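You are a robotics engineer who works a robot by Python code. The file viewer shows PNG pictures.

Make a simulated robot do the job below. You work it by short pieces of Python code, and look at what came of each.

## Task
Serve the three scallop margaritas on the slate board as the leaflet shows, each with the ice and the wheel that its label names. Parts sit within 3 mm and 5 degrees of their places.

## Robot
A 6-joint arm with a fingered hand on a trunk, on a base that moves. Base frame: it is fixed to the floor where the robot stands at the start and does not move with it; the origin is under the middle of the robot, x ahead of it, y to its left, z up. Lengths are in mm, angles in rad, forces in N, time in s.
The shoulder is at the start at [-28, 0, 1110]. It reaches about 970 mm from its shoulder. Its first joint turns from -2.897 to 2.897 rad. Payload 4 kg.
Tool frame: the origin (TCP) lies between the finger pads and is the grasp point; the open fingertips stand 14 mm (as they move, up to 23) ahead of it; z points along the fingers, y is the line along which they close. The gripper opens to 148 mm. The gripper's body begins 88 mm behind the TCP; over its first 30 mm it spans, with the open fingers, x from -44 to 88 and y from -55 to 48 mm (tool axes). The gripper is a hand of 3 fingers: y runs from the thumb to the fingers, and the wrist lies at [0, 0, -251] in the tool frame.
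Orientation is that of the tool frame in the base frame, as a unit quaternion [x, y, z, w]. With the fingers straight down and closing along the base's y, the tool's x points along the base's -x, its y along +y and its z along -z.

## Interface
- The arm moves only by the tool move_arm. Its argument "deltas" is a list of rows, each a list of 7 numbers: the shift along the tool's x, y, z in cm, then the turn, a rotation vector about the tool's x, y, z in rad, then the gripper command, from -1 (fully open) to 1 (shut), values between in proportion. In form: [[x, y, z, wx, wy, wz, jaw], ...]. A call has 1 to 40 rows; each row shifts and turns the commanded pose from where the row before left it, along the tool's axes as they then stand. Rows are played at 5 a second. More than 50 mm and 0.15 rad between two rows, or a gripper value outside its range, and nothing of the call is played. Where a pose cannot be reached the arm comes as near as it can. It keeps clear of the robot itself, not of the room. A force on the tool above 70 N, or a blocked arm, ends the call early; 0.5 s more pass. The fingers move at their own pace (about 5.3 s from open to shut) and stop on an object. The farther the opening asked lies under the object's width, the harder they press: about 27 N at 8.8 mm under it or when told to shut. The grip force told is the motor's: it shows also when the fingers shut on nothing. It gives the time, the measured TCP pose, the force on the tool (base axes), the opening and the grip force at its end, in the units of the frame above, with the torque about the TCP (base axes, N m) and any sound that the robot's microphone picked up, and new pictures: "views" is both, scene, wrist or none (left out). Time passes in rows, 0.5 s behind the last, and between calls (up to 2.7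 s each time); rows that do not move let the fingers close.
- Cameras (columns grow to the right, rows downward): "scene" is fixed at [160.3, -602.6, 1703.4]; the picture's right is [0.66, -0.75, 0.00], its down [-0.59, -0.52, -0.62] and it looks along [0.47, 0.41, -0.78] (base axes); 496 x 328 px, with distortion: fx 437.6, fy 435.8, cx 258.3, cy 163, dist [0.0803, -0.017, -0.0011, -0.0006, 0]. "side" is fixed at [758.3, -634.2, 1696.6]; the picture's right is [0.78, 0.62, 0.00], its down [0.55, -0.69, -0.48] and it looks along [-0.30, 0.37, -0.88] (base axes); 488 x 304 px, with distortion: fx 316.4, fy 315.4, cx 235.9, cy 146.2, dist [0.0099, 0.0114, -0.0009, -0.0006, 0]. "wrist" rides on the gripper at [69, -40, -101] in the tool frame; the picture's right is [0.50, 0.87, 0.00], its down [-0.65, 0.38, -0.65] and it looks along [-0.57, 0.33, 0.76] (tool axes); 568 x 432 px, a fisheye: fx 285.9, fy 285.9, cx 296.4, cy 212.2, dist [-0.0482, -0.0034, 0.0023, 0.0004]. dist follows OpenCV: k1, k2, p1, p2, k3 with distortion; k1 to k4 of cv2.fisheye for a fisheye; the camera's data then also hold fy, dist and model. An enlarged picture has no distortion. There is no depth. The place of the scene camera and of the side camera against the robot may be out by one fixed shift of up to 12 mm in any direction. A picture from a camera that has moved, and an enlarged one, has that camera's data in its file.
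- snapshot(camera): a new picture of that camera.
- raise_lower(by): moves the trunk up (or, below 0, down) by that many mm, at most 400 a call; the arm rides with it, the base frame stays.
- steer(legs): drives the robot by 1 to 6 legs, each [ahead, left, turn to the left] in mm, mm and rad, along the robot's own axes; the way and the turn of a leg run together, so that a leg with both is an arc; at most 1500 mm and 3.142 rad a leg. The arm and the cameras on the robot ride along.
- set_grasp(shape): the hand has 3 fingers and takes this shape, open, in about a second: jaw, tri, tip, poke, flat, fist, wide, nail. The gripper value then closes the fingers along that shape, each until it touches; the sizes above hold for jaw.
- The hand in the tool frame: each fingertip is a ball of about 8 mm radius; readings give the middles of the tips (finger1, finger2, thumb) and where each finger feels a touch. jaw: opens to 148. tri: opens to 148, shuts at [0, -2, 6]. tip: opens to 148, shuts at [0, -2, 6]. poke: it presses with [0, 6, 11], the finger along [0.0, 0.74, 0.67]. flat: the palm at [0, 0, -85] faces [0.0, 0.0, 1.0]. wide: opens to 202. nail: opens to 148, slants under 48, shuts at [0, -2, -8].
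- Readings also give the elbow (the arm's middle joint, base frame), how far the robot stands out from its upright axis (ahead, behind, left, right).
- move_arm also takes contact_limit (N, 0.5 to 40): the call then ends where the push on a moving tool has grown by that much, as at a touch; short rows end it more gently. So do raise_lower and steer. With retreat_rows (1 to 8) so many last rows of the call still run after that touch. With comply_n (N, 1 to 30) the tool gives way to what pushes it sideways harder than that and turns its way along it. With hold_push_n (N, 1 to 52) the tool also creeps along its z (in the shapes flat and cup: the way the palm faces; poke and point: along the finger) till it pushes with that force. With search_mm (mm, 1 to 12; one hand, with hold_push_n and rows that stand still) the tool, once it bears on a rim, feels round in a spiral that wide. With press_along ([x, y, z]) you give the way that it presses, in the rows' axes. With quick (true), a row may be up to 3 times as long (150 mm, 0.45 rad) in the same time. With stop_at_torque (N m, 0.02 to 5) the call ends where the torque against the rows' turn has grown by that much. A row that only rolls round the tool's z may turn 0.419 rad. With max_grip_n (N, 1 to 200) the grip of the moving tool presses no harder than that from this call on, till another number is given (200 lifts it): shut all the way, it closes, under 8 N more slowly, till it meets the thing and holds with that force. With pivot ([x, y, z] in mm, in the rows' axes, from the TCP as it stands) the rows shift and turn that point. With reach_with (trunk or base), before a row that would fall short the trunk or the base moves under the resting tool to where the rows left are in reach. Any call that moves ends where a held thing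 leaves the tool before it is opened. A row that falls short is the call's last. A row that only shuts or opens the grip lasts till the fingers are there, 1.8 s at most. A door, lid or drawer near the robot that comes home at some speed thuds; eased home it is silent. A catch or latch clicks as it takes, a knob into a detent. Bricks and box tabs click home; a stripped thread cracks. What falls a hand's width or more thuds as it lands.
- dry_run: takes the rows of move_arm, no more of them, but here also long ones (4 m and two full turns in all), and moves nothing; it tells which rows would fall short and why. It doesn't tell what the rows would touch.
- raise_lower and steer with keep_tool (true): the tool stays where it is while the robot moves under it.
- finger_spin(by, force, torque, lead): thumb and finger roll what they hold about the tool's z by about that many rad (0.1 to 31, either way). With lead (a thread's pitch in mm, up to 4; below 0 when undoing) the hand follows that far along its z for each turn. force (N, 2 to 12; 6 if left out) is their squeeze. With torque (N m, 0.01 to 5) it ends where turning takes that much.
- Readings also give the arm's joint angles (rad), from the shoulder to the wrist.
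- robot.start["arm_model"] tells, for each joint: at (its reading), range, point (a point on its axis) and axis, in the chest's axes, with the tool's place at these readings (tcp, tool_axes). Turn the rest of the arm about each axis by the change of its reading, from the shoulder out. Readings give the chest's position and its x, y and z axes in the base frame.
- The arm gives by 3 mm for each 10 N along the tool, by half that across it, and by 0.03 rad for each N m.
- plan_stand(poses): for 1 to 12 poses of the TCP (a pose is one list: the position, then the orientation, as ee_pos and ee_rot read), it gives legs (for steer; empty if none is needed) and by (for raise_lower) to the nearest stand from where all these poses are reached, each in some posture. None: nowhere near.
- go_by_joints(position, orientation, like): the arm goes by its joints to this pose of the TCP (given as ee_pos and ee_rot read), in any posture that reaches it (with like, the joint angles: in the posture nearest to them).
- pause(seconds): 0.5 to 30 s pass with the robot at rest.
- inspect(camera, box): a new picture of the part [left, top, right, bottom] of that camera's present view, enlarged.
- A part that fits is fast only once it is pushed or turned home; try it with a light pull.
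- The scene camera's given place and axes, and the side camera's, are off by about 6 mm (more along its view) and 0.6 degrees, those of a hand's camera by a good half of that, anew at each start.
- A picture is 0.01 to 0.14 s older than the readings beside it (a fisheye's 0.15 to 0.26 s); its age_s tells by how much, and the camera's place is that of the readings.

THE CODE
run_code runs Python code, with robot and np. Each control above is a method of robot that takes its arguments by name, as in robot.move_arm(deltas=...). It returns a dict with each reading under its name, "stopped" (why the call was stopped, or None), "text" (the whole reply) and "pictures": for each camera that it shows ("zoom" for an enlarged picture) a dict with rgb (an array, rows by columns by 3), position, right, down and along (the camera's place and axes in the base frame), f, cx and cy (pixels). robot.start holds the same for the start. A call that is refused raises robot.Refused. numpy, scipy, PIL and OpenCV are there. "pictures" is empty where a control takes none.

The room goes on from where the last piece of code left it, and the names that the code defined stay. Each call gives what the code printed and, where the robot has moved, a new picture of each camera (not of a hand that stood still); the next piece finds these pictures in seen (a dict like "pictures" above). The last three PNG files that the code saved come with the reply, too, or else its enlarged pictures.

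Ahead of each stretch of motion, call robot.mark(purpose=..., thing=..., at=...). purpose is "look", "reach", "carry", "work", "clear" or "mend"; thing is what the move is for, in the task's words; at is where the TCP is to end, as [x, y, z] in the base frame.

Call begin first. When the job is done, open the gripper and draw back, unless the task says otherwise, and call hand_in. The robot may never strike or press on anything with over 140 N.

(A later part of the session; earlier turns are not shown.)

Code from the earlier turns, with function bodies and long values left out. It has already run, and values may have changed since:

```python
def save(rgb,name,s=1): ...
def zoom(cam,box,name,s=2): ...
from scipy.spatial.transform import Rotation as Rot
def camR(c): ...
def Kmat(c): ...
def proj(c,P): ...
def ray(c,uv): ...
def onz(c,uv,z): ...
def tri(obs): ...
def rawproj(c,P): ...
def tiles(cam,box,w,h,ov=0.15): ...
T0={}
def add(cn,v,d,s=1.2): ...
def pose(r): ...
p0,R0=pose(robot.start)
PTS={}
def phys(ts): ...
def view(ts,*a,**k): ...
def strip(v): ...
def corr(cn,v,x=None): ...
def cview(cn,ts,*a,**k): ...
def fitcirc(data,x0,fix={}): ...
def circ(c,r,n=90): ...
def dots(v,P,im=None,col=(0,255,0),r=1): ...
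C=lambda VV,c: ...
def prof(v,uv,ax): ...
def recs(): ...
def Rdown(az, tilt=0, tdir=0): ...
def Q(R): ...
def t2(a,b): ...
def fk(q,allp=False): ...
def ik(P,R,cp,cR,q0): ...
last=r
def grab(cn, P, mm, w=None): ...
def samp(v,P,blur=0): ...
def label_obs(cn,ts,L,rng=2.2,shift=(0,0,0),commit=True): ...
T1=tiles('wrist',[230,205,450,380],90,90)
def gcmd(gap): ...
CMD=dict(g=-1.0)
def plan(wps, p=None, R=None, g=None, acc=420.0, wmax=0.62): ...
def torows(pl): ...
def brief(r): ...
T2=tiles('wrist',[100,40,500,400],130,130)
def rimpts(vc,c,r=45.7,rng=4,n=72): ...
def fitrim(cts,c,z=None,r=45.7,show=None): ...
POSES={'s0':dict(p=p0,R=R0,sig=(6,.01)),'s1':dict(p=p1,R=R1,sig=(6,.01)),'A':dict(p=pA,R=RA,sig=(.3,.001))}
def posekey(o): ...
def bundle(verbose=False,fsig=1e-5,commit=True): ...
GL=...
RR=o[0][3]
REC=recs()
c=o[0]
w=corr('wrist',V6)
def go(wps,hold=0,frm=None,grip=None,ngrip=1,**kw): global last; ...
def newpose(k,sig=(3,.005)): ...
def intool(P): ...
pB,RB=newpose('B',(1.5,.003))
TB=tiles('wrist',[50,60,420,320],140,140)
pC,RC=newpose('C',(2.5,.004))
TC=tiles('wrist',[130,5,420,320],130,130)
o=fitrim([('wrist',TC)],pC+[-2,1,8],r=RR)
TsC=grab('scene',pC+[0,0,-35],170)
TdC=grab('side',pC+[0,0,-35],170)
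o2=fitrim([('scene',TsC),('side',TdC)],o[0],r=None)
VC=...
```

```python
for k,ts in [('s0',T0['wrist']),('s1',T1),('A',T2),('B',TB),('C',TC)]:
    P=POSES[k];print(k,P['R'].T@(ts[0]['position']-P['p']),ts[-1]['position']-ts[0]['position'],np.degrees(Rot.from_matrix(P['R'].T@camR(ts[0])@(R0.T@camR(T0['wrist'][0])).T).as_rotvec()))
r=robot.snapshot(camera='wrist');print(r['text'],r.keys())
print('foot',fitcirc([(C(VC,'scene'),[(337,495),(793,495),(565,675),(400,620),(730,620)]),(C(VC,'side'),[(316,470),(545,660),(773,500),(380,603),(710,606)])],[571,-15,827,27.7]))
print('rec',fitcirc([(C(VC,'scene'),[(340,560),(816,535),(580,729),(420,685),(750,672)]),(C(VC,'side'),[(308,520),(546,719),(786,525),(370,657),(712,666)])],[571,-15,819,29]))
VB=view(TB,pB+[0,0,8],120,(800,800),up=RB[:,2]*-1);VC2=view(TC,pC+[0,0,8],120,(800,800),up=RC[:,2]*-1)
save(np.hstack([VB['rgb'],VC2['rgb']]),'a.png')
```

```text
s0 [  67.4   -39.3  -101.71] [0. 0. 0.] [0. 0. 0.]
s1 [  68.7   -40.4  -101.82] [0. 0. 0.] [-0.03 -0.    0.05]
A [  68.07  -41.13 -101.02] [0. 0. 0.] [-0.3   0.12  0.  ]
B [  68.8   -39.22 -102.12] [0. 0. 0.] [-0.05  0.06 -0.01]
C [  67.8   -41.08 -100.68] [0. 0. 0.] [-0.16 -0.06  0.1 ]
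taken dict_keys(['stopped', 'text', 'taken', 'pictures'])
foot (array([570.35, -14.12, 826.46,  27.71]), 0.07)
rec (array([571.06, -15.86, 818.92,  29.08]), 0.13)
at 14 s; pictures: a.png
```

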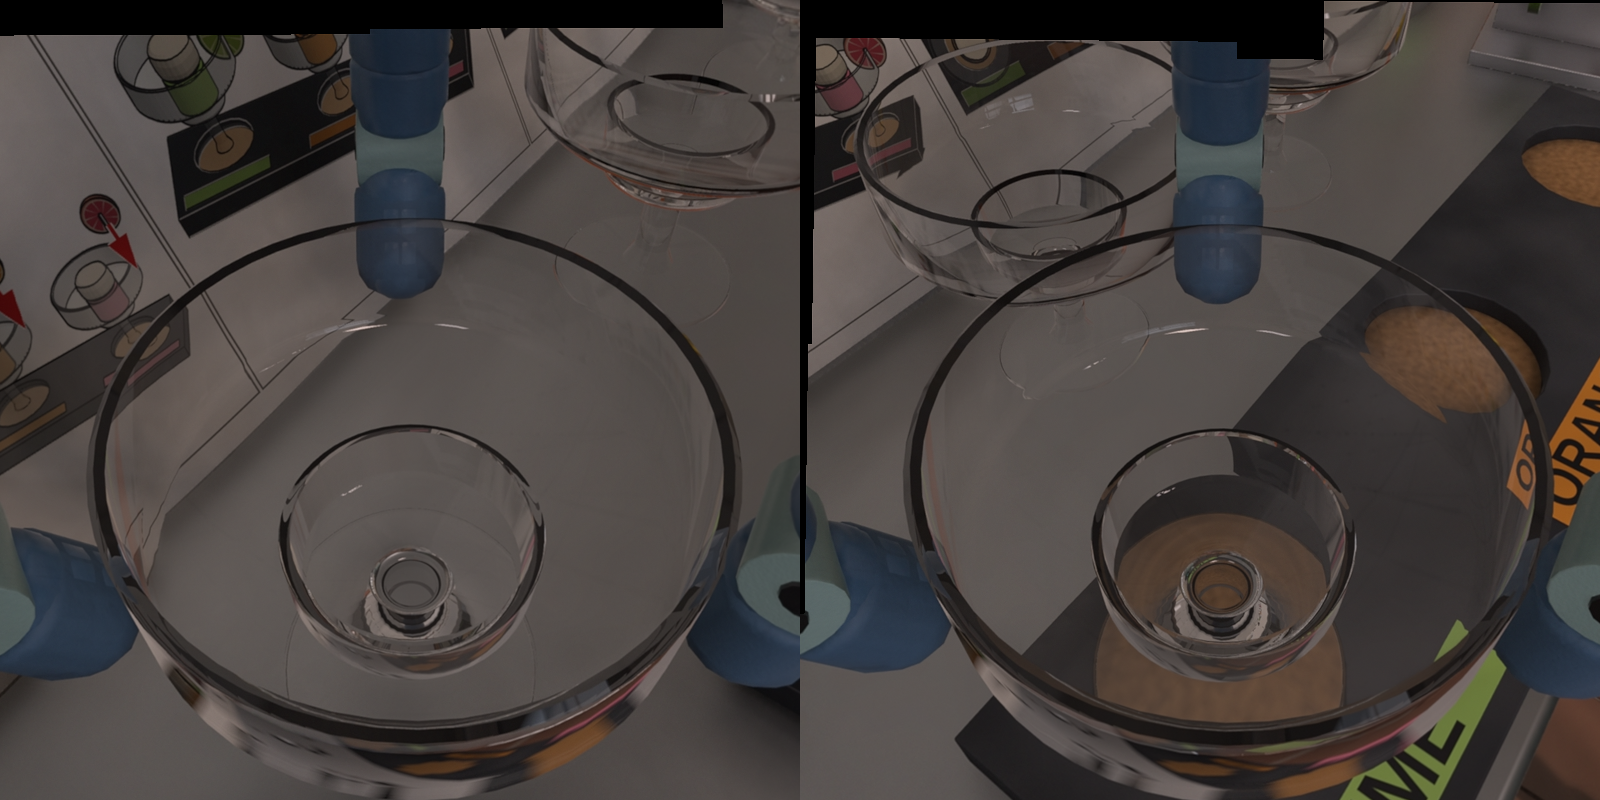

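```python
CAMT=np.array([68.2,-40.2,-101.4])
RCT=Rot.from_matrix([POSES[k]['R'].T@camR(ts[0]) for k,ts in [('s0',T0['wrist']),('s1',T1),('A',T2),('B',TB),('C',TC)]]).mean().as_matrix()
def campose(ts):
    t_=ts[0] if isinstance(ts,list) else ts
    R=camR(t_)@RCT.T; return t_['position']-R@CAMT,R
def intool(ts,P):
    p,R=campose(ts);return R.T@(np.array(P[:3])-p)
def meas():
    p,R=pose(last);p2,R2=campose(robot.snapshot(camera='wrist')['pictures']['wrist'])
    return (p+p2)/2,Rot.from_matrix([R,R2]).mean().as_matrix()
EST={};EST['p'],EST['R']=meas()
LOG=[]
def go(wps,hold=0,grip=None,ngrip=1,pre=None,**kw):
    global last
    rows=[]
    if pre is not None: rows=[[0]*6+[g_] for g_ in pre];CMD['g']=pre[-1]
    pl=plan(wps,EST['p'],EST['R']);rows+=torows(pl);rows+=[[0]*6+[rows[-1][6]]]*hold
    if grip is not None: rows+=[[0]*6+[grip]]*ngrip
    assert len(rows)<=40,len(rows)
    last=robot.move_arm(deltas=rows,**kw);CMD.update(g=rows[-1][6],p=pl[0][-1],R=pl[1][-1])
    brief(last);p,R=meas();rv=Rot.from_matrix(R@CMD['R'].T).as_rotvec();print('   rows',len(rows),'err',p-CMD['p'],np.degrees(rv))
    k=1.0 if (last['stopped'] or np.linalg.norm(p-CMD['p'])>3) else 0.35
    EST['p']=CMD['p']+k*(p-CMD['p']);EST['R']=Rot.from_rotvec((1.0 if np.linalg.norm(rv)>.02 else .35)*rv).as_matrix()@CMD['R']
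    LOG.append((dict(CMD),p,R,last['stopped']))
    return last
p=EST['p'].copy();print(p,EST['R'][:,2]*57.3)
robot.mark(purpose="carry",thing="glass for the lime margarita",at=list(map(float,p+[0.7,-1.7,-14.2])))
go([dict(p=p+[0.7,-1.7,-3],v=24,b=1),dict(p=p+[0.7,-1.7,-12.5],v=24,b=0),dict(p=p+[0.7,-1.7,-16.5],v=6)],contact_limit=2.5)
print(last['text'])
```

```text
[573.36 -16.2  906.21] [ -0.3    0.12 -57.3 ]
t 15.4 pos [573.5 -17.3 892.9] az 0.16 z [-0.0057, 0.0028, -1.0] F [-0.6, 0.3, 0.1] M [0.0, -0.05, -0.01] gap 89.1 grip 9.9 stopped stopped in row 6: the force on the tool changed by as much as was asked; the commanded pose now lies on the row's line, as far along as the tool got
   tips [[44.9, 25.5, 6.2], [-42.9, 26.4, 5.9], [-0.5, -54.9, 5.9]] q [-0.433, 0.436, 0.0, 1.96, -0.096, 0.618, 0.506] chest [123.0, -210.3, 1115.2]
    {'touch': [[39.6, 22.9, 6.0], [-37.2, 23.1, 5.9], [0.0, -48.9, 5.9]], "joints allow a turn about the tool's z of": [2.443, -3.491], 'stopped in row 6': "the force on the tool changed by as much as was asked; the commanded pose now lies on the row's line, as far along as the tool got"}
   rows 7 err [-0.38  1.11  3.58] [ 0.08  0.04 -0.05]
t: 15.4
ee_pos: [573.5, -17.3, 892.9]
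ee_rot: [0.706, 0.708, -0.001, -0.003]
contact_force: [-0.6, 0.3, 0.1]
moment: [0.0, -0.05, -0.01]
finger_gap: 89.1
gripper_force: 9.9
shape: jaw
fingertips: [[44.9, 25.5, 6.2], [-42.9, 26.4, 5.9], [-0.5, -54.9, 5.9]]
touch: [[39.6, 22.9, 6.0], [-37.2, 23.1, 5.9], [0.0, -48.9, 5.9]]
joint angles: [-0.433, 0.436, 0.0, 1.96, -0.096, 0.618, 0.506]
elbow: [370.7, -129.6, 1405.4]
joints allow a turn about the tool's z of: [2.443, -3.491]
trunk travel left (down, up): [-261.0, 56.0]
robot x, y, heading: [177.6, -213.4, -0.006]
stands out: [454.0, 287.0, 359.0, 260.0]
chest position: [123.0, -210.3, 1115.2]
chest axes: [[0.9894, 0.0001, -0.1454], [0.0, 1.0, 0.0], [0.1454, 0.0, 0.9894]]
stopped in row 6: the force on the tool changed by as much as was asked; the commanded pose now lies on the row's line, as far along as the tool got
at 15 s; pictures: scene, wrist, side
```

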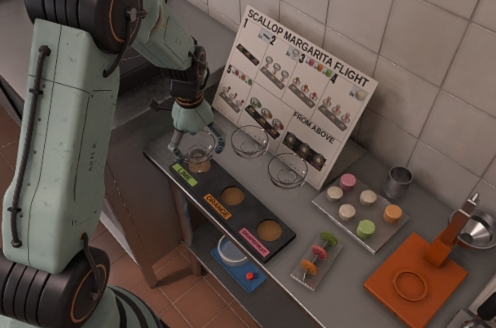

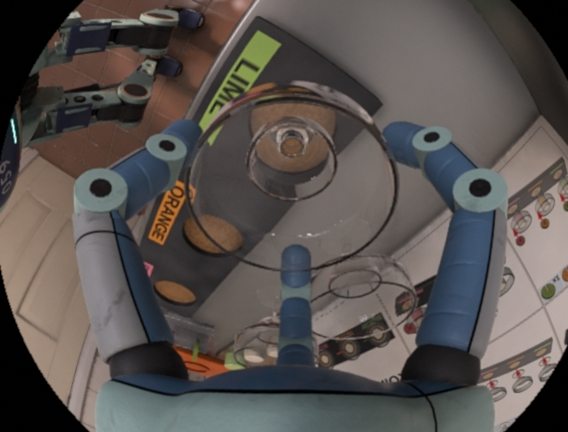

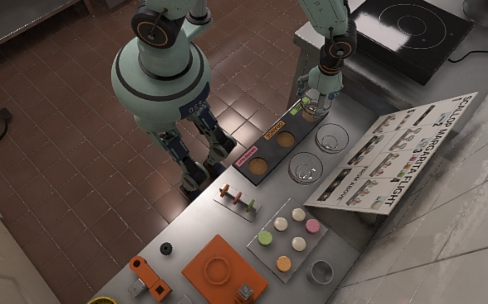

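```python
def both(P,mm): return [('scene',grab('scene',P,mm)),('side',grab('side',P,mm))]
def chkglass(L,zr,name='a.png'):
    c=np.r_[REC[L][:2],zr];cts=both(c-[0,0,40],150);o=fitrim(cts,c,r=RR);print('rim',o,'off',o[0][:2]-c[:2])
    vs=[cview(cn,ts,np.r_[c[:2],828],100,(800,800),gain=1.8) for cn,ts in cts]
    save(np.hstack([dots(v,circ(o[0][:3]-[0,0,86.4],27.7,24),dots(v,circ(REC[L],29.05,24)),col=(0,255,255)) for v in vs]),name)
    return o[0],vs
o,vs=chkglass('L',899.5)
```

```text
rim (array([571.44, -15.82, 900.35,  45.3 ]), 0.34, [50, 43]) off [0.47 0.06]
at 15 s; pictures: a.png
```

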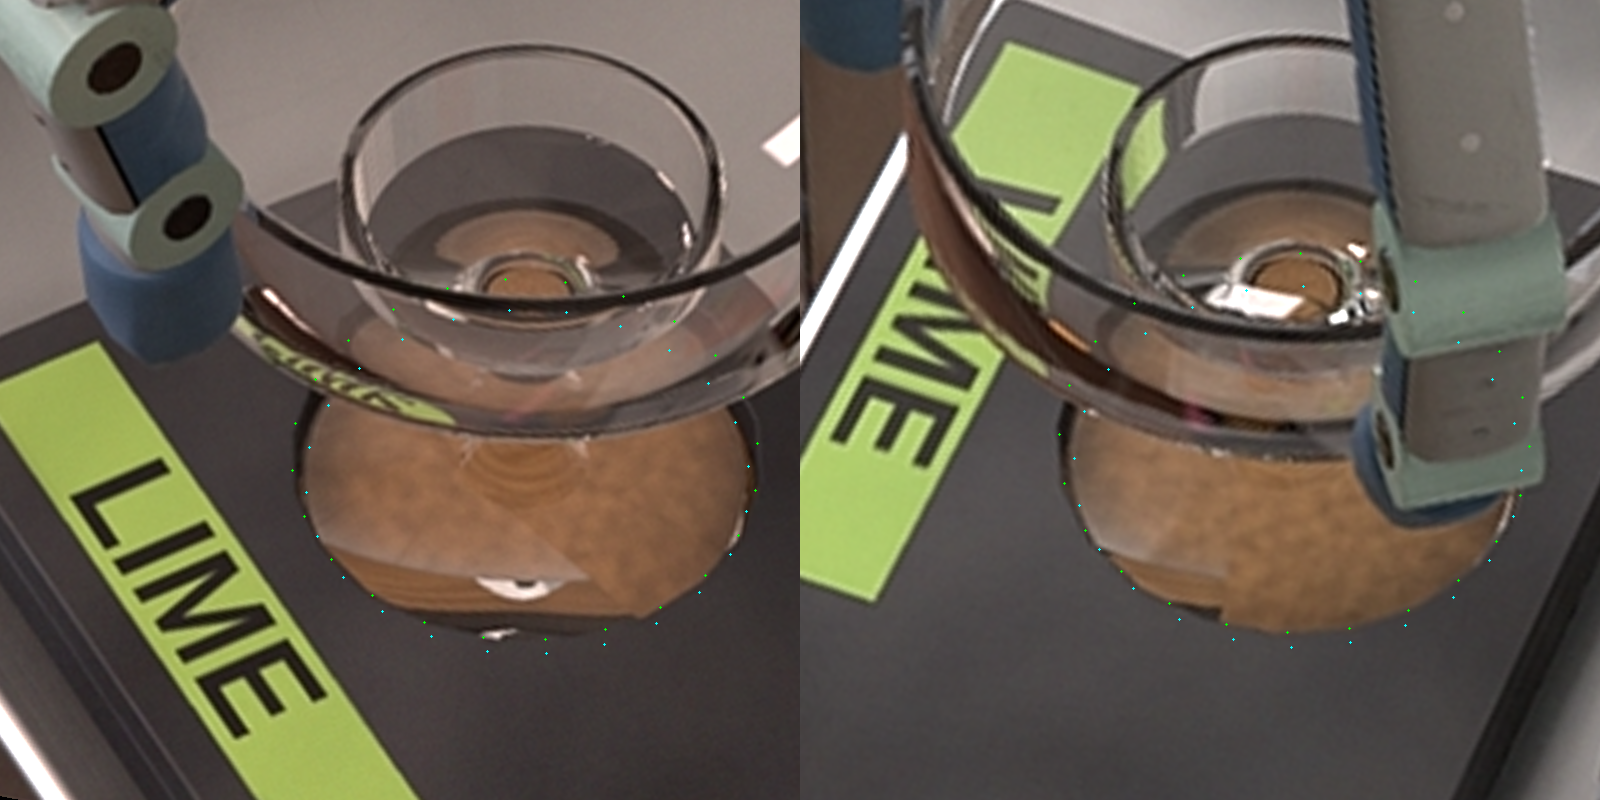

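```python
def mark(pu,th,at): robot.mark(purpose=pu,thing=th,at=[round(float(a),1) for a in at])
def release(gap,thing,at):
    global last
    mark("clear",thing,at)
    last=robot.move_arm(deltas=[[0]*6+[gcmd(gap)]]);CMD['g']=gcmd(gap);brief(last)
p=EST['p'].copy()
release(108,"glass for the lime margarita",p)
G=np.r_[GL[1][:2]+[2.4,-1.0],881.5]
mark("reach","glass for the orange margarita",G)
go([dict(p=[p[0],p[1],938],g=gcmd(114),R=Rdown(0),v=140,b=18),dict(p=[G[0],G[1],938],v=200,b=28),dict(p=G,v=110)],hold=1,grip=1,ngrip=2,max_grip_n=10)
```

```text
t 16.8 pos [573.6 -17.2 892.7] az 0.08 z [-0.0057, 0.0028, -1.0] F [0.7, 0.0, 0.0] M [0.01, 0.0, 0.0] gap 108.5 grip 0.1 stopped None
   tips [[52.7, 31.1, 6.7], [-53.1, 31.1, 6.1], [-0.5, -62.6, 6.4]] q [-0.433, 0.438, 0.0, 1.96, -0.094, 0.618, 0.506] chest [123.1, -210.3, 1115.2]
    {'mean force': [-0.2, 0.07, 0.13], "joints allow a turn about the tool's z of": [2.443, -3.491]}
t 20.9 pos [679.  -97.  881.2] az 0.08 z [-0.0028, -0.0028, -1.0] F [0.2, 0.3, 0.8] M [-0.01, 0.05, -0.02] gap 89.4 grip 10.2 stopped None
   tips [[42.8, 25.2, 6.2], [-43.4, 26.0, 6.1], [-0.4, -54.6, 6.7]] q [-0.216, 0.593, 0.0, 1.669, -0.049, 0.738, 0.25] chest [123.1, -210.3, 1115.2]
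    {'mean force': [0.03, 0.09, -0.08], 'touch': [[39.2, 22.1, 6.4], [-39.8, 23.6, 6.2], [-0.2, -51.1, 5.9]], "joints allow a turn about the tool's z of": [2.618, -3.142]}
   rows 13 err [ 0.69 -1.15 -0.6 ] [-0.17  0.09  0.07]
at 21 s; pictures: scene, wrist, side
```

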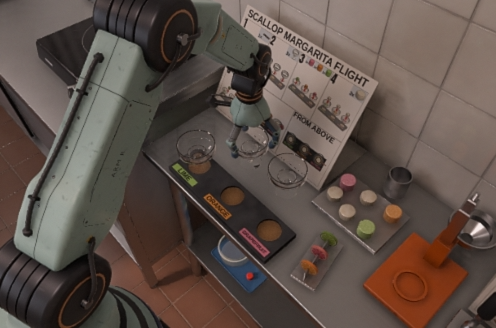

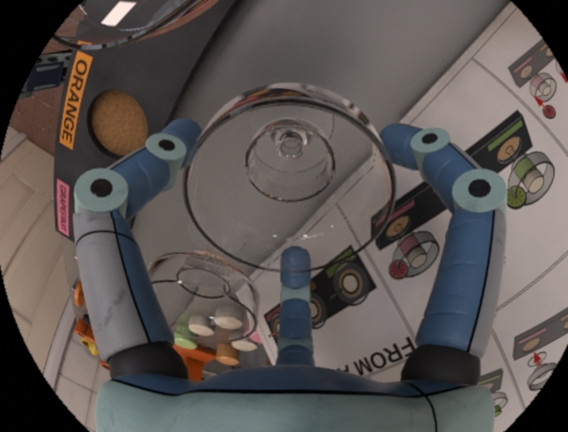

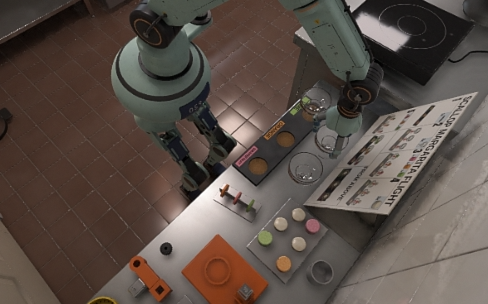

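```python
def addpose(k,ts,sig=(2.5,.004)):
    p,R=campose(ts);POSES[k]=dict(p=p,R=R,sig=sig)
TD=tiles('wrist',[40,30,420,320],140,140);addpose('D',TD)
o=fitrim([('wrist',TD)],GL[1],r=RR);off=intool(TD,o[0]);print(o,off,'first',intool(TC,[570.1,-15.78,913.55]))
for L in 'OG': print(label_obs('wrist',TD,L,rng=3))
p=EST['p'].copy();G=np.r_[REC['O'][:2]-(Rdown(0)@off)[:2]+[-.3,-.3],903.5]
mark("carry","glass for the orange margarita",np.r_[G[:2],893])
go([dict(p=[p[0],p[1],920],R=Rdown(0),v=110,b=16),dict(p=[G[0],G[1],920],v=170,b=12),dict(p=G,v=70)],hold=1)
o,vs=chkglass('O',910)
```

```text
(array([677.36, -95.48, 888.47,  45.3 ]), 0.35, [66]) [-0.44 -3.39 -7.87] first [ 0.73 -2.86 -7.62]
{'OFL': [1.37, -0.38], 'OBL': [1.3, -0.34], 'OBR': [1.38, -0.33], 'OFR': [1.56, -0.19]}
{'GFL': [1.63, -0.1], 'GBL': [1.63, 0.0], 'GBR': [1.66, -0.11], 'GFR': [1.7, -0.15]}
t 23.1 pos [ 561.  -146.   902.3] az 0.08 z [0.0, -0.0028, -1.0] F [0.7, -0.3, -0.4] M [0.03, 0.01, 0.0] gap 89.4 grip 10.4 stopped None
   tips [[44.5, 24.8, 6.0], [-43.4, 26.0, 6.1], [-0.6, -55.6, 6.4]] q [-0.162, 0.316, 0.0, 2.131, -0.049, 0.552, 0.201] chest [123.1, -210.2, 1115.2]
    {'touch': [[38.6, 21.8, 5.7], [-38.8, 23.3, 6.2], [0.0, -49.9, 5.5]], "joints allow a turn about the tool's z of": [2.793, -3.142]}
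   rows 10 err [-1.52 -1.33 -0.86] [-0.14  0.04  0.04]
rim (array([ 557.96, -143.75,  910.39,   45.3 ]), 0.28, [40, 39]) off [-1.3   0.61]
at 23 s; pictures: scene, wrist, side, a.png
```

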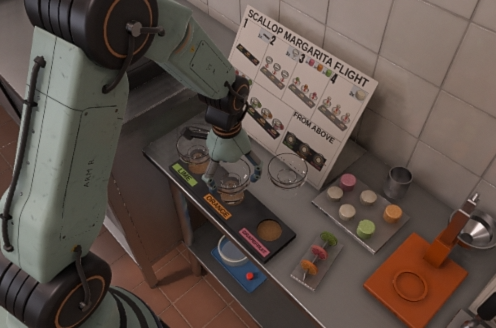

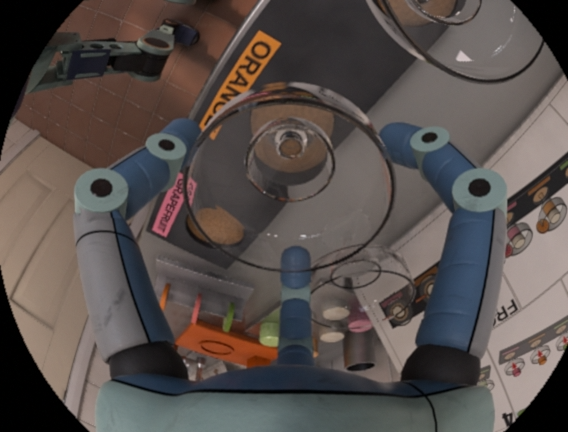

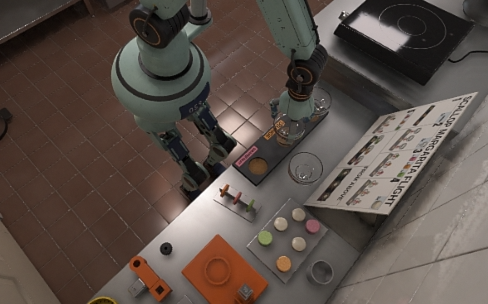

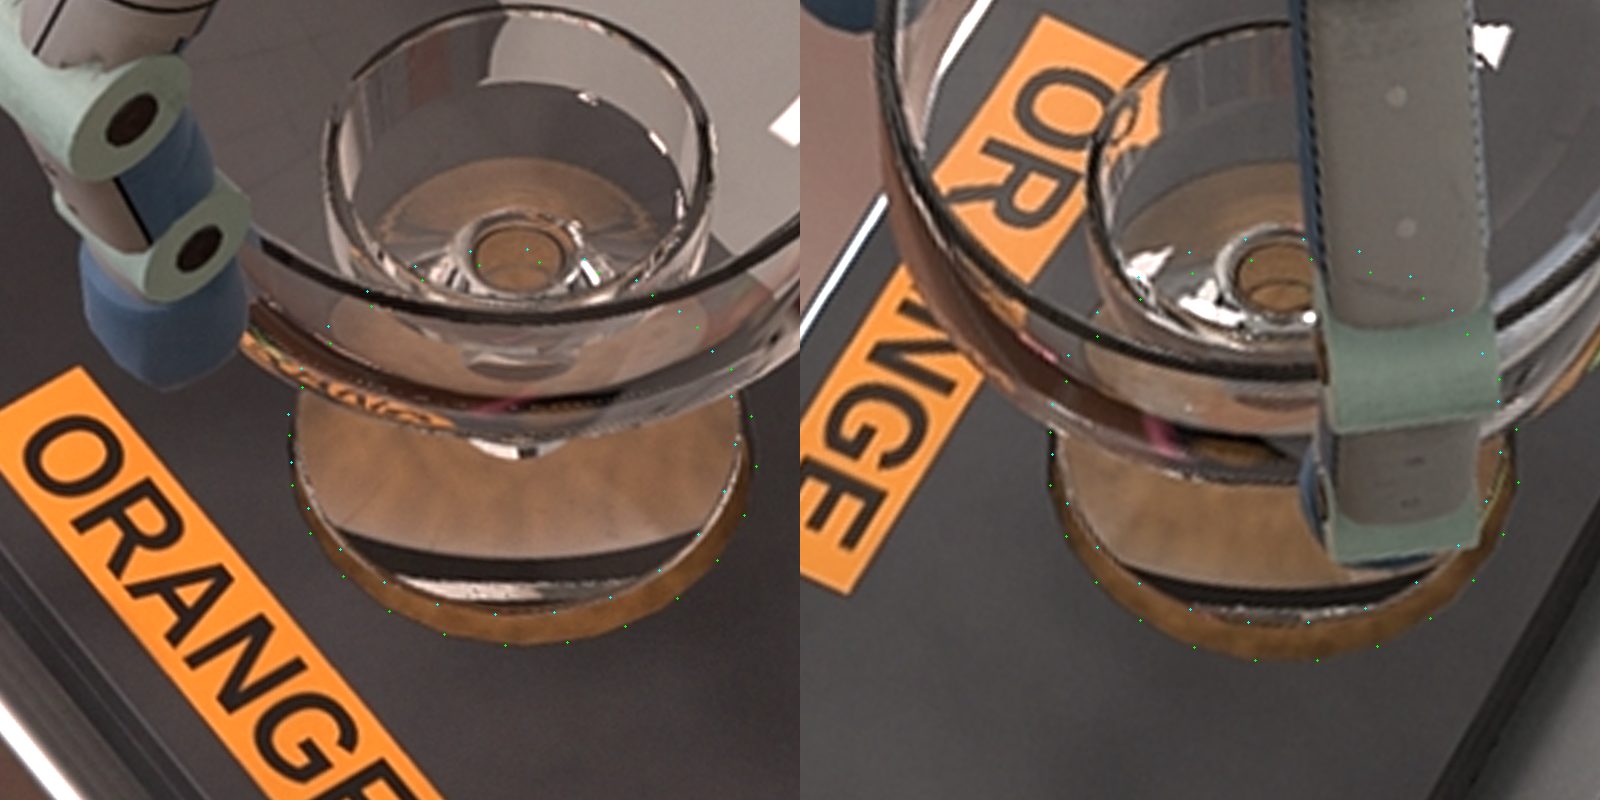

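```python
f=fitcirc([(vs[0],[(294,430),(745,430),(520,615),(340,542),(700,540)]),(vs[1],[(254,440),(480,623),(298,543),(690,510)])],[559,-144,824,27.7]);print(f)
d=REC['O'][:2]-f[0][:2];print(d)
assert np.linalg.norm(d)<2
TE=tiles('wrist',[130,0,560,330],150,150);addpose('E',TE)
def lower(d,dz,lim=2.5,slow=1.5,over=2.5):
    p=EST['p'].copy()
    return go([dict(p=p+[d[0],d[1],-min(2.5,dz/3)],v=24,b=1),dict(p=p+[d[0],d[1],-dz+slow],v=24,b=0),dict(p=p+[d[0],d[1],-dz-over],v=6)],contact_limit=lim)
lower(d*1.15,o[2]-900.35)
o,vs=chkglass('O',900.3)
```

```text
(array([ 558.77, -144.1 ,  824.3 ,   27.87]), 0.3)
[ 0.49 -0.26]
t 24.9 pos [ 561.4 -144.   892.9] az 0.08 z [0.0, -0.0028, -1.0] F [-0.7, -0.2, 1.3] M [0.0, 0.05, -0.01] gap 89.4 grip 9.8 stopped stopped in row 6: the force on the tool changed by as much as was asked; the commanded pose now lies on the row's line, as far along as the tool got
   tips [[42.2, 25.1, 6.2], [-43.4, 26.0, 6.1], [0.3, -55.0, 6.2]] q [-0.162, 0.342, 0.0, 2.128, -0.052, 0.529, 0.204] chest [123.1, -210.3, 1115.2]
    {'touch': [[39.1, 21.9, 5.8], [-40.6, 23.6, 6.1], [-0.2, -49.7, 5.7]], "joints allow a turn about the tool's z of": [2.793, -3.142], 'stopped in row 6': "the force on the tool changed by as much as was asked; the commanded pose now lies on the row's line, as far along as the tool got"}
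   rows 6 err [-0.31  1.    2.09] [-0.13  0.    0.07]
rim (array([ 559.85, -143.07,  900.33,   45.3 ]), 0.32, [39, 41]) off [0.59 1.29]
at 25 s; pictures: scene, wrist, side, a.png
```

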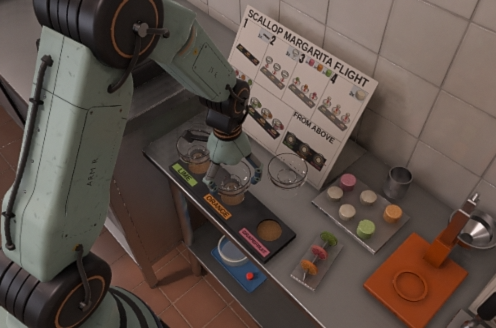

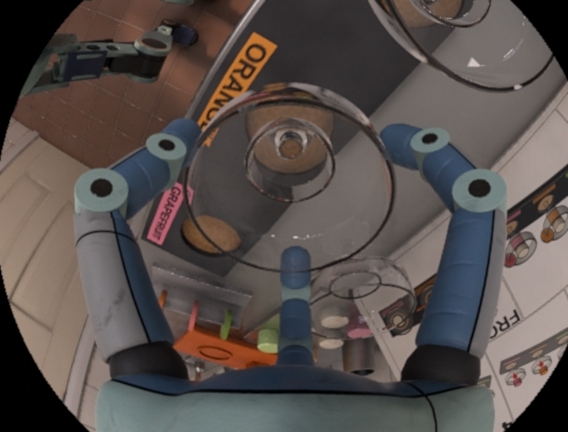

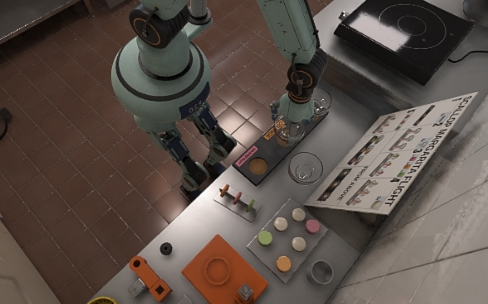

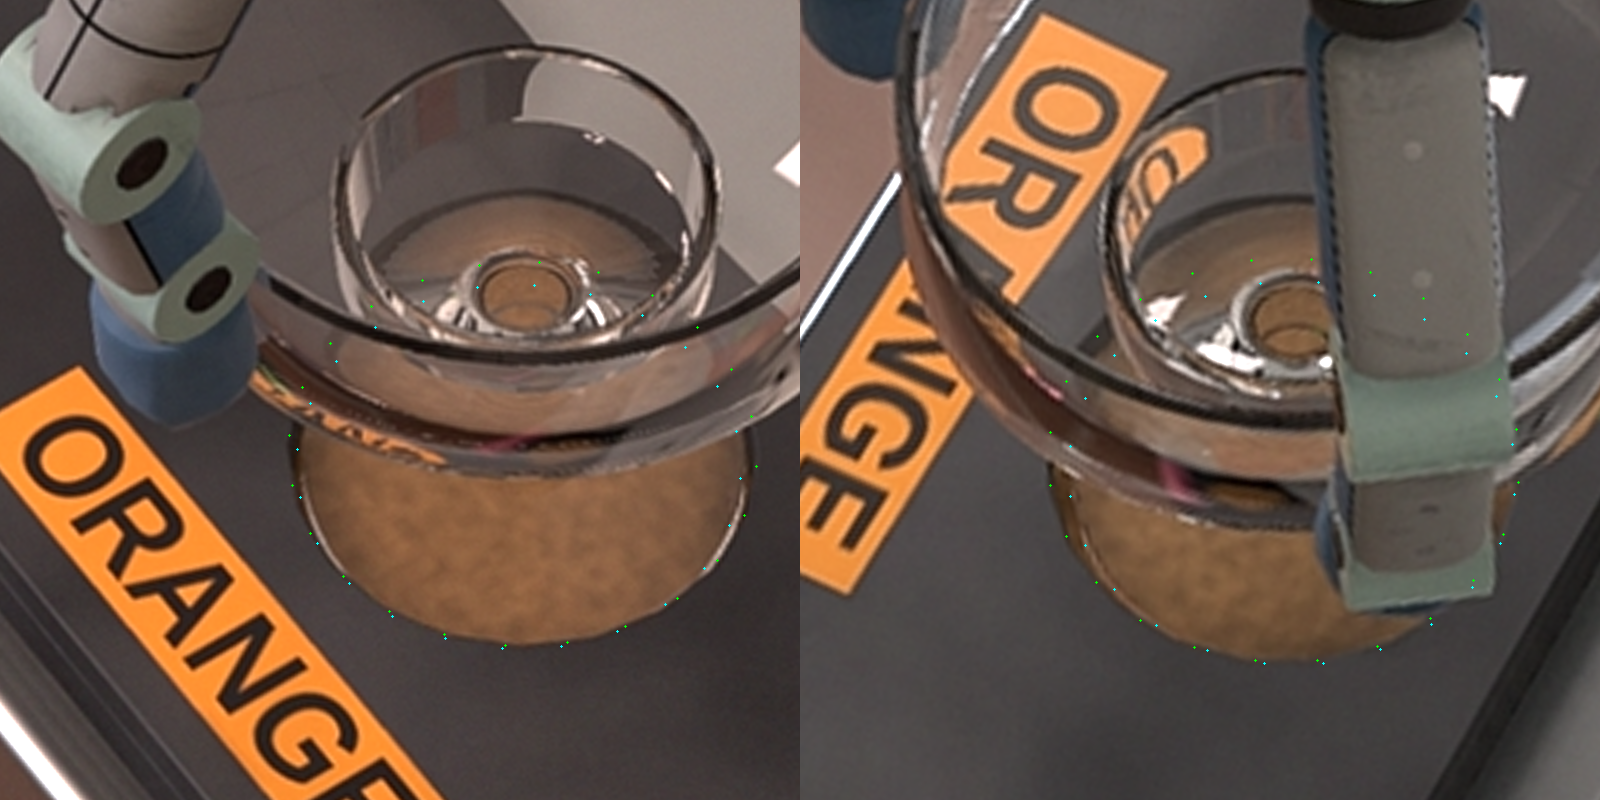

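```python
p=EST['p'].copy()
release(108,"glass for the orange margarita",p)
G=np.r_[GL[2][:2]+[3.0,-0.5],881.5]
mark("reach","glass for the grapefruit margarita",G)
go([dict(p=[p[0],p[1],938],g=gcmd(114),R=Rdown(0),v=140,b=18),dict(p=[G[0],G[1],938],v=200,b=28),dict(p=G,v=110)],hold=1,grip=1,ngrip=2,max_grip_n=10)
TF=tiles('wrist',[40,0,420,385],140,140);addpose('F',TF)
o=fitrim([('wrist',TF)],GL[2],r=RR);off=intool(TF,o[0]);print(o,off)
print(label_obs('wrist',TF,'G',rng=3))
```

```text
t 26.1 pos [ 561.3 -144.   892.8] az 0.08 z [0.0, -0.0028, -1.0] F [-0.1, 0.1, 0.6] M [0.01, 0.0, 0.03] gap 106.6 grip 0.1 stopped None
   tips [[53.9, 32.1, 5.9], [-54.3, 30.6, 6.0], [-0.1, -62.9, 6.2]] q [-0.162, 0.342, 0.0, 2.129, -0.052, 0.527, 0.204] chest [123.1, -210.3, 1115.2]
    {'mean force': [0.21, -0.07, 0.13], "joints allow a turn about the tool's z of": [2.793, -3.142]}
t 30.3 pos [ 671.5 -223.6  881.8] az -0.0 z [0.0042, 0.0042, -1.0] F [-0.1, -1.0, -0.8] M [0.01, -0.02, -0.02] gap 88.9 grip 10.2 stopped None
   tips [[42.5, 24.6, 5.9], [-42.9, 26.0, 6.4], [0.6, -54.7, 6.1]] q [0.03, 0.546, 0.0, 1.756, 0.012, 0.689, -0.04] chest [123.1, -210.3, 1115.2]
    {'mean force': [0.06, 0.1, 0.17], 'touch': [[39.4, 22.0, 5.5], [-39.6, 22.9, 6.4], [0.3, -49.4, 5.6]], "joints allow a turn about the tool's z of": [2.967, -2.967]}
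   rows 13 err [-0.06 -0.8   0.07] [ 0.18 -0.24 -0.02]
(array([ 667.8 , -224.51,  888.74,   45.3 ]), 0.38, [66]) [-0.86 -3.34 -7.42]
{'GFL': [-0.43, -2.72], 'GBL': [-0.41, -2.66], 'GBR': [-0.52, -2.82], 'GFR': [-0.48, -2.85]}
at 30 s; pictures: scene, wrist, side, 239_zoom.png, 240_zoom.png, 241_zoom.png
```

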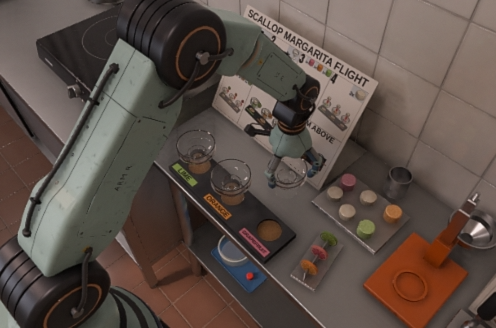

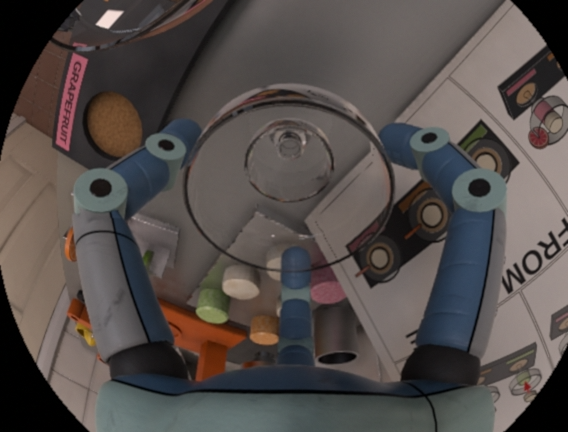

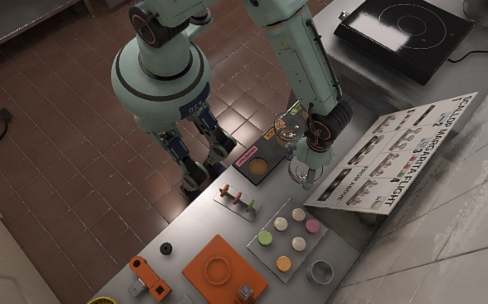

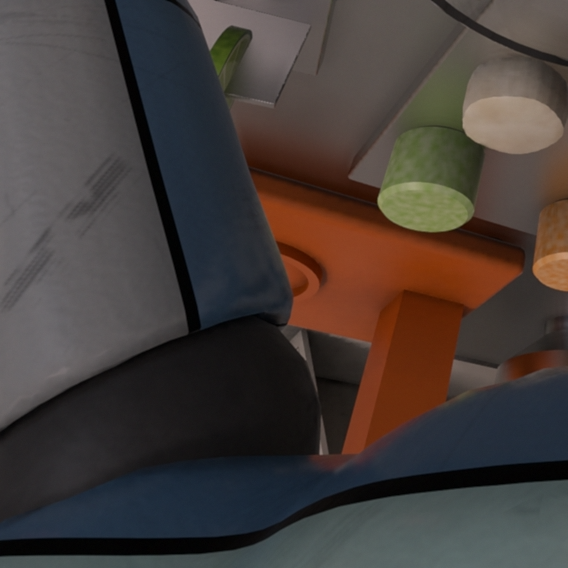

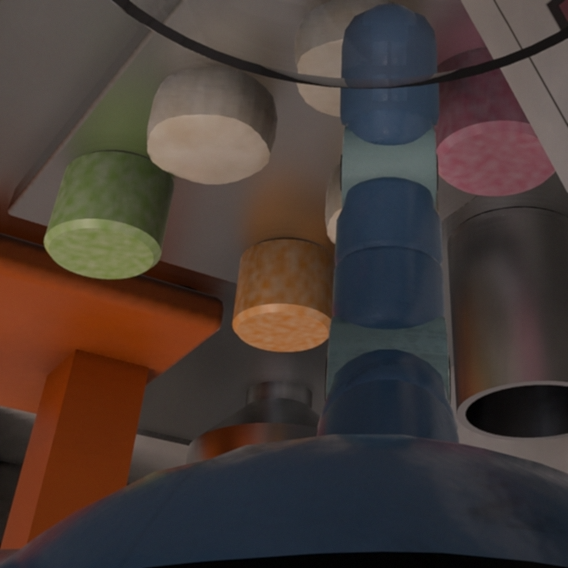

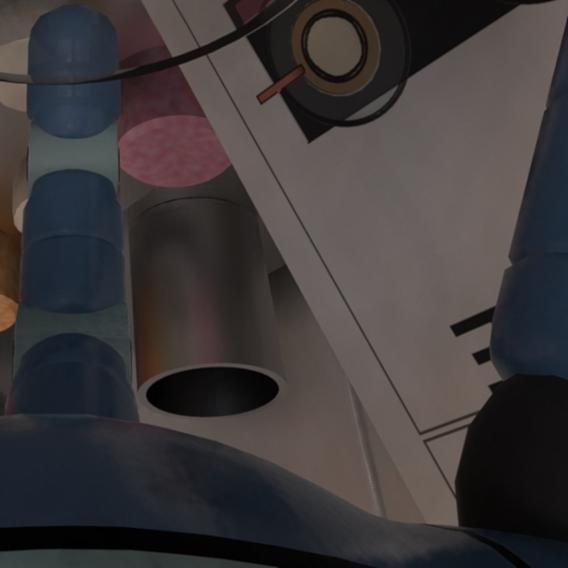

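```python
p=EST['p'].copy();G=np.r_[REC['G'][:2]-(Rdown(0)@off)[:2]+[-.3,-1.8],903.5]
mark("carry","glass for the grapefruit margarita",np.r_[G[:2],893])
go([dict(p=[p[0],p[1],920],R=Rdown(0),v=110,b=16),dict(p=[G[0],G[1],920],v=170,b=12),dict(p=G,v=70)],hold=1)
o,vs=chkglass('G',910)
VF_=view(TF,[720,-370,830],260,(1200,900),gain=1.7);save(dots(corr('wrist',VF_),np.array(list(PTS.values())),r=2),'b.png')
```

```text
t 32.5 pos [ 550.8 -273.7  905.6] az 0.0 z [0.0014, -0.0014, -1.0] F [0.4, -1.3, -1.2] M [0.03, 0.0, -0.04] gap 88.9 grip 9.9 stopped None
   tips [[42.5, 24.6, 5.9], [-45.0, 25.5, 5.6], [0.6, -54.7, 6.1]] q [0.166, 0.293, 0.0, 2.168, 0.047, 0.534, -0.206] chest [123.2, -210.3, 1115.2]
    {'touch': [[39.4, 22.7, 6.1], [-40.2, 22.9, 5.9], [0.4, -50.0, 5.9]], "joints allow a turn about the tool's z of": [3.142, -2.793]}
   rows 10 err [-0.01 -0.45  1.77] [-0.06 -0.17 -0.02]
rim (array([ 548.7 , -272.32,  911.49,   45.3 ]), 0.44, [41, 36]) off [1.07 0.09]
at 32 s; pictures: scene, wrist, side, a.png, b.png
```

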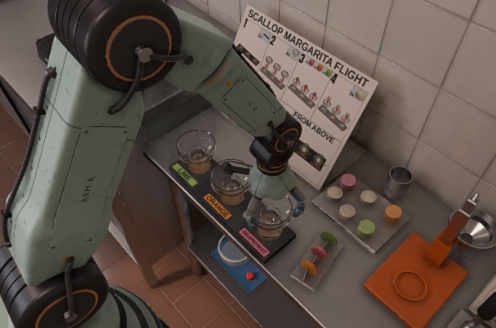

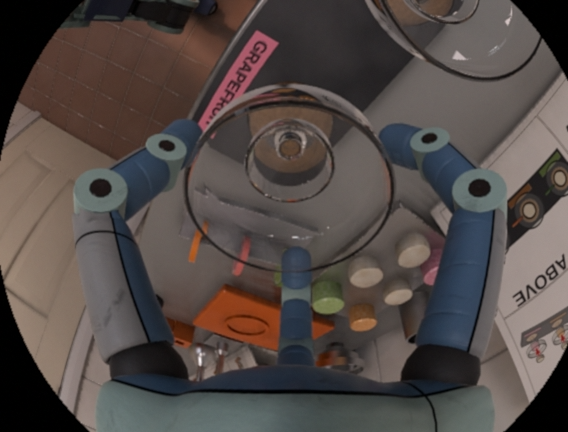

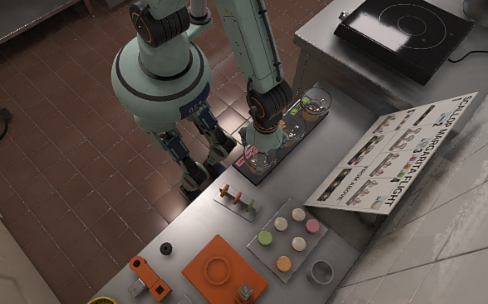

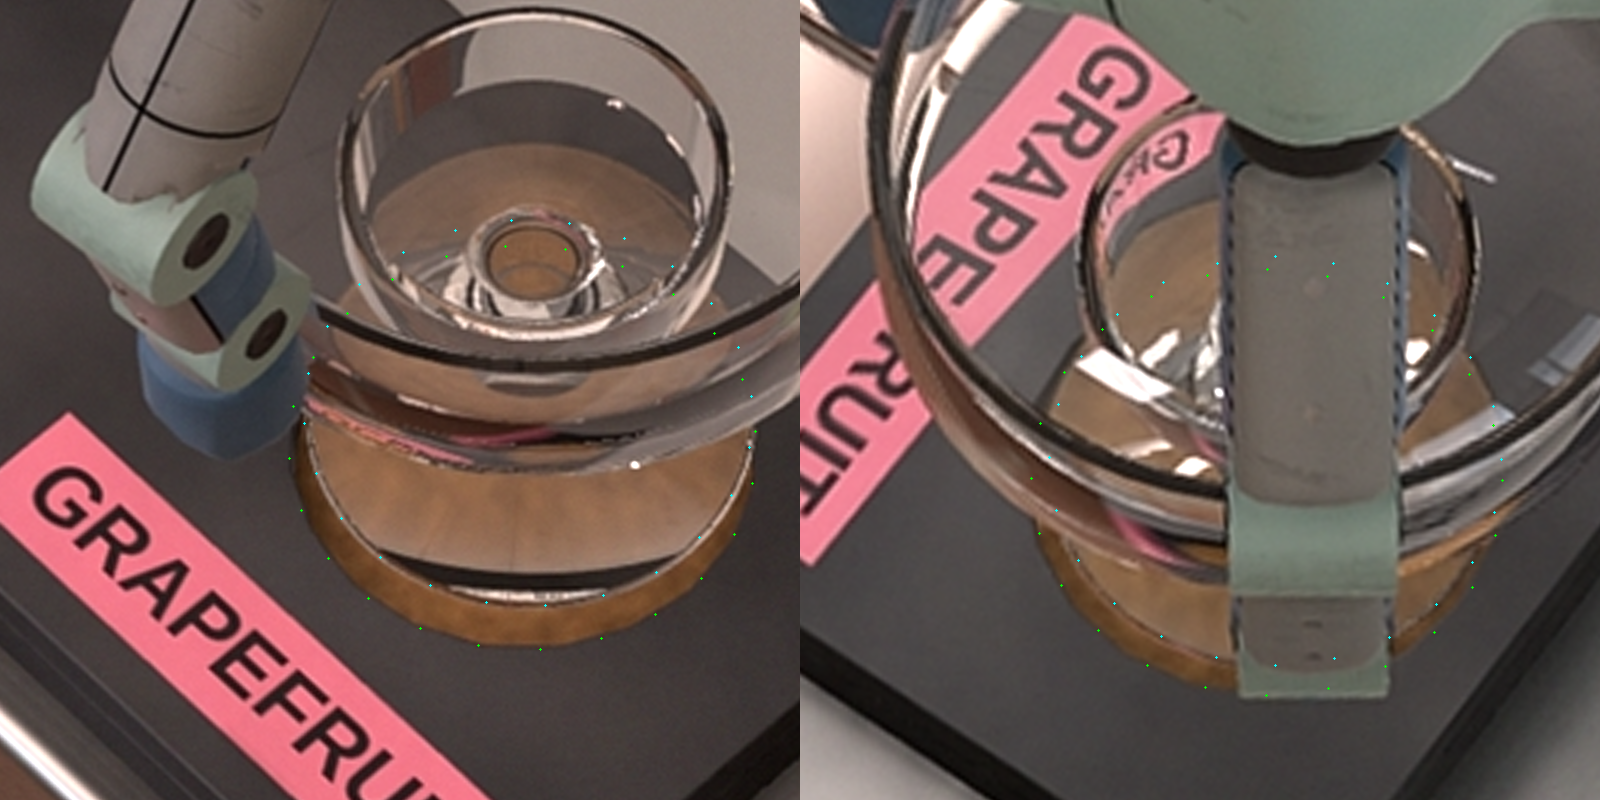

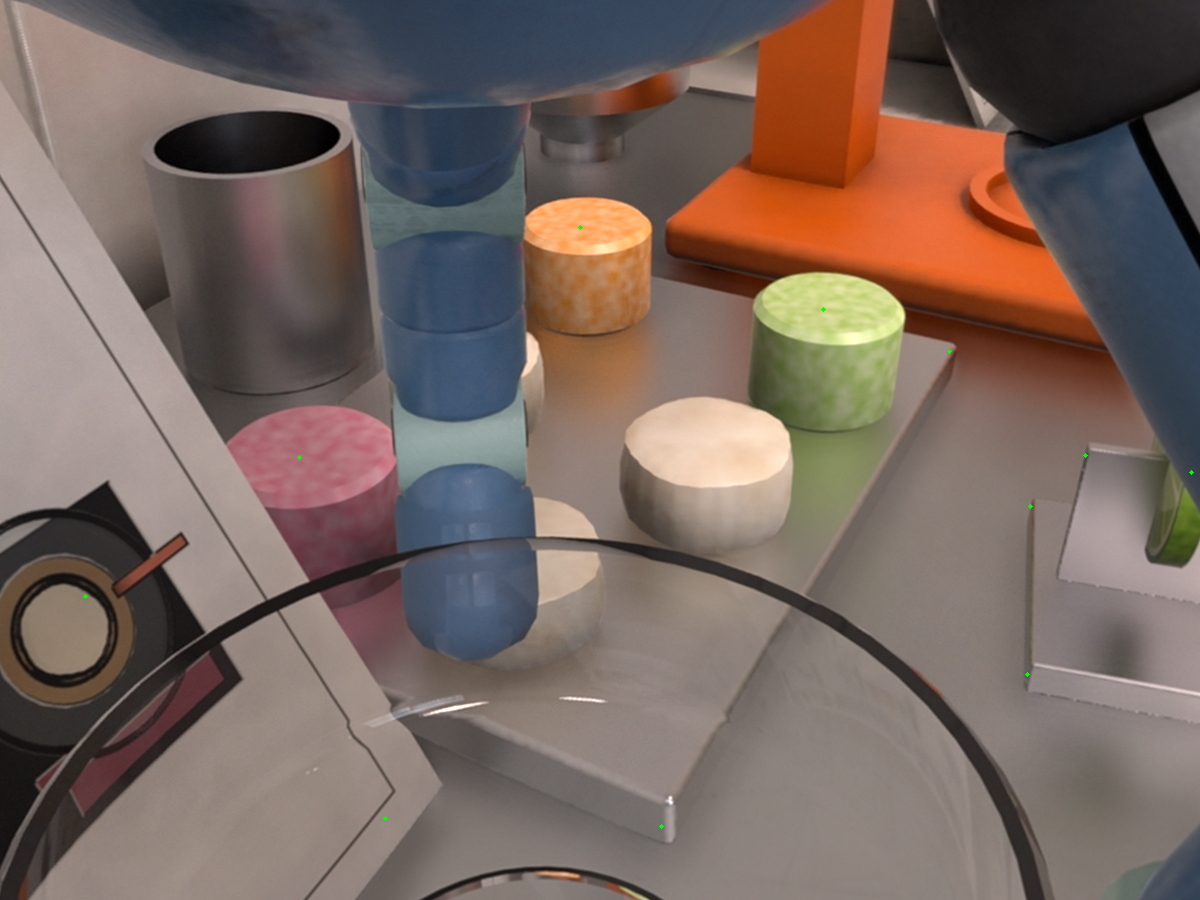

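```python
add('wrist',VF_,dict(IO=(588,222),IG=(829,304),IP=(313,450),TFR=(954,346),RBR=(1034,500),RBL=(1031,664),F1=(1089,447)),2.5)
TG=tiles('wrist',[130,0,560,350],150,150);addpose('G',TG)
lower([-1.1,-0.2],o[2]-900.35)
o,vs=chkglass('G',900.3)
```

```text
t 33.9 pos [ 550.  -274.2  894. ] az 0.0 z [0.0014, -0.0014, -1.0] F [0.1, 0.6, -0.1] M [0.02, 0.0, -0.01] gap 88.9 grip 10.0 stopped stopped in row 5: the force on the tool changed by as much as was asked; the commanded pose now lies on the row's line, as far along as the tool got
   tips [[42.5, 24.6, 5.9], [-44.6, 25.9, 6.0], [0.6, -54.7, 6.1]] q [0.164, 0.318, 0.0, 2.175, 0.049, 0.504, -0.206] chest [123.1, -210.3, 1115.2]
    {'touch': [[38.6, 22.0, 6.2], [-40.3, 23.1, 6.5], [-0.3, -49.3, 5.6]], "joints allow a turn about the tool's z of": [3.142, -2.793], 'stopped in row 5': "the force on the tool changed by as much as was asked; the commanded pose now lies on the row's line, as far along as the tool got"}
   rows 6 err [0.43 0.03 3.29] [-0.02 -0.08  0.03]
rim (array([ 547.66, -271.66,  900.32,   45.3 ]), 0.45, [45, 36]) off [0.03 0.75]
at 34 s; pictures: scene, wrist, side, a.png
```

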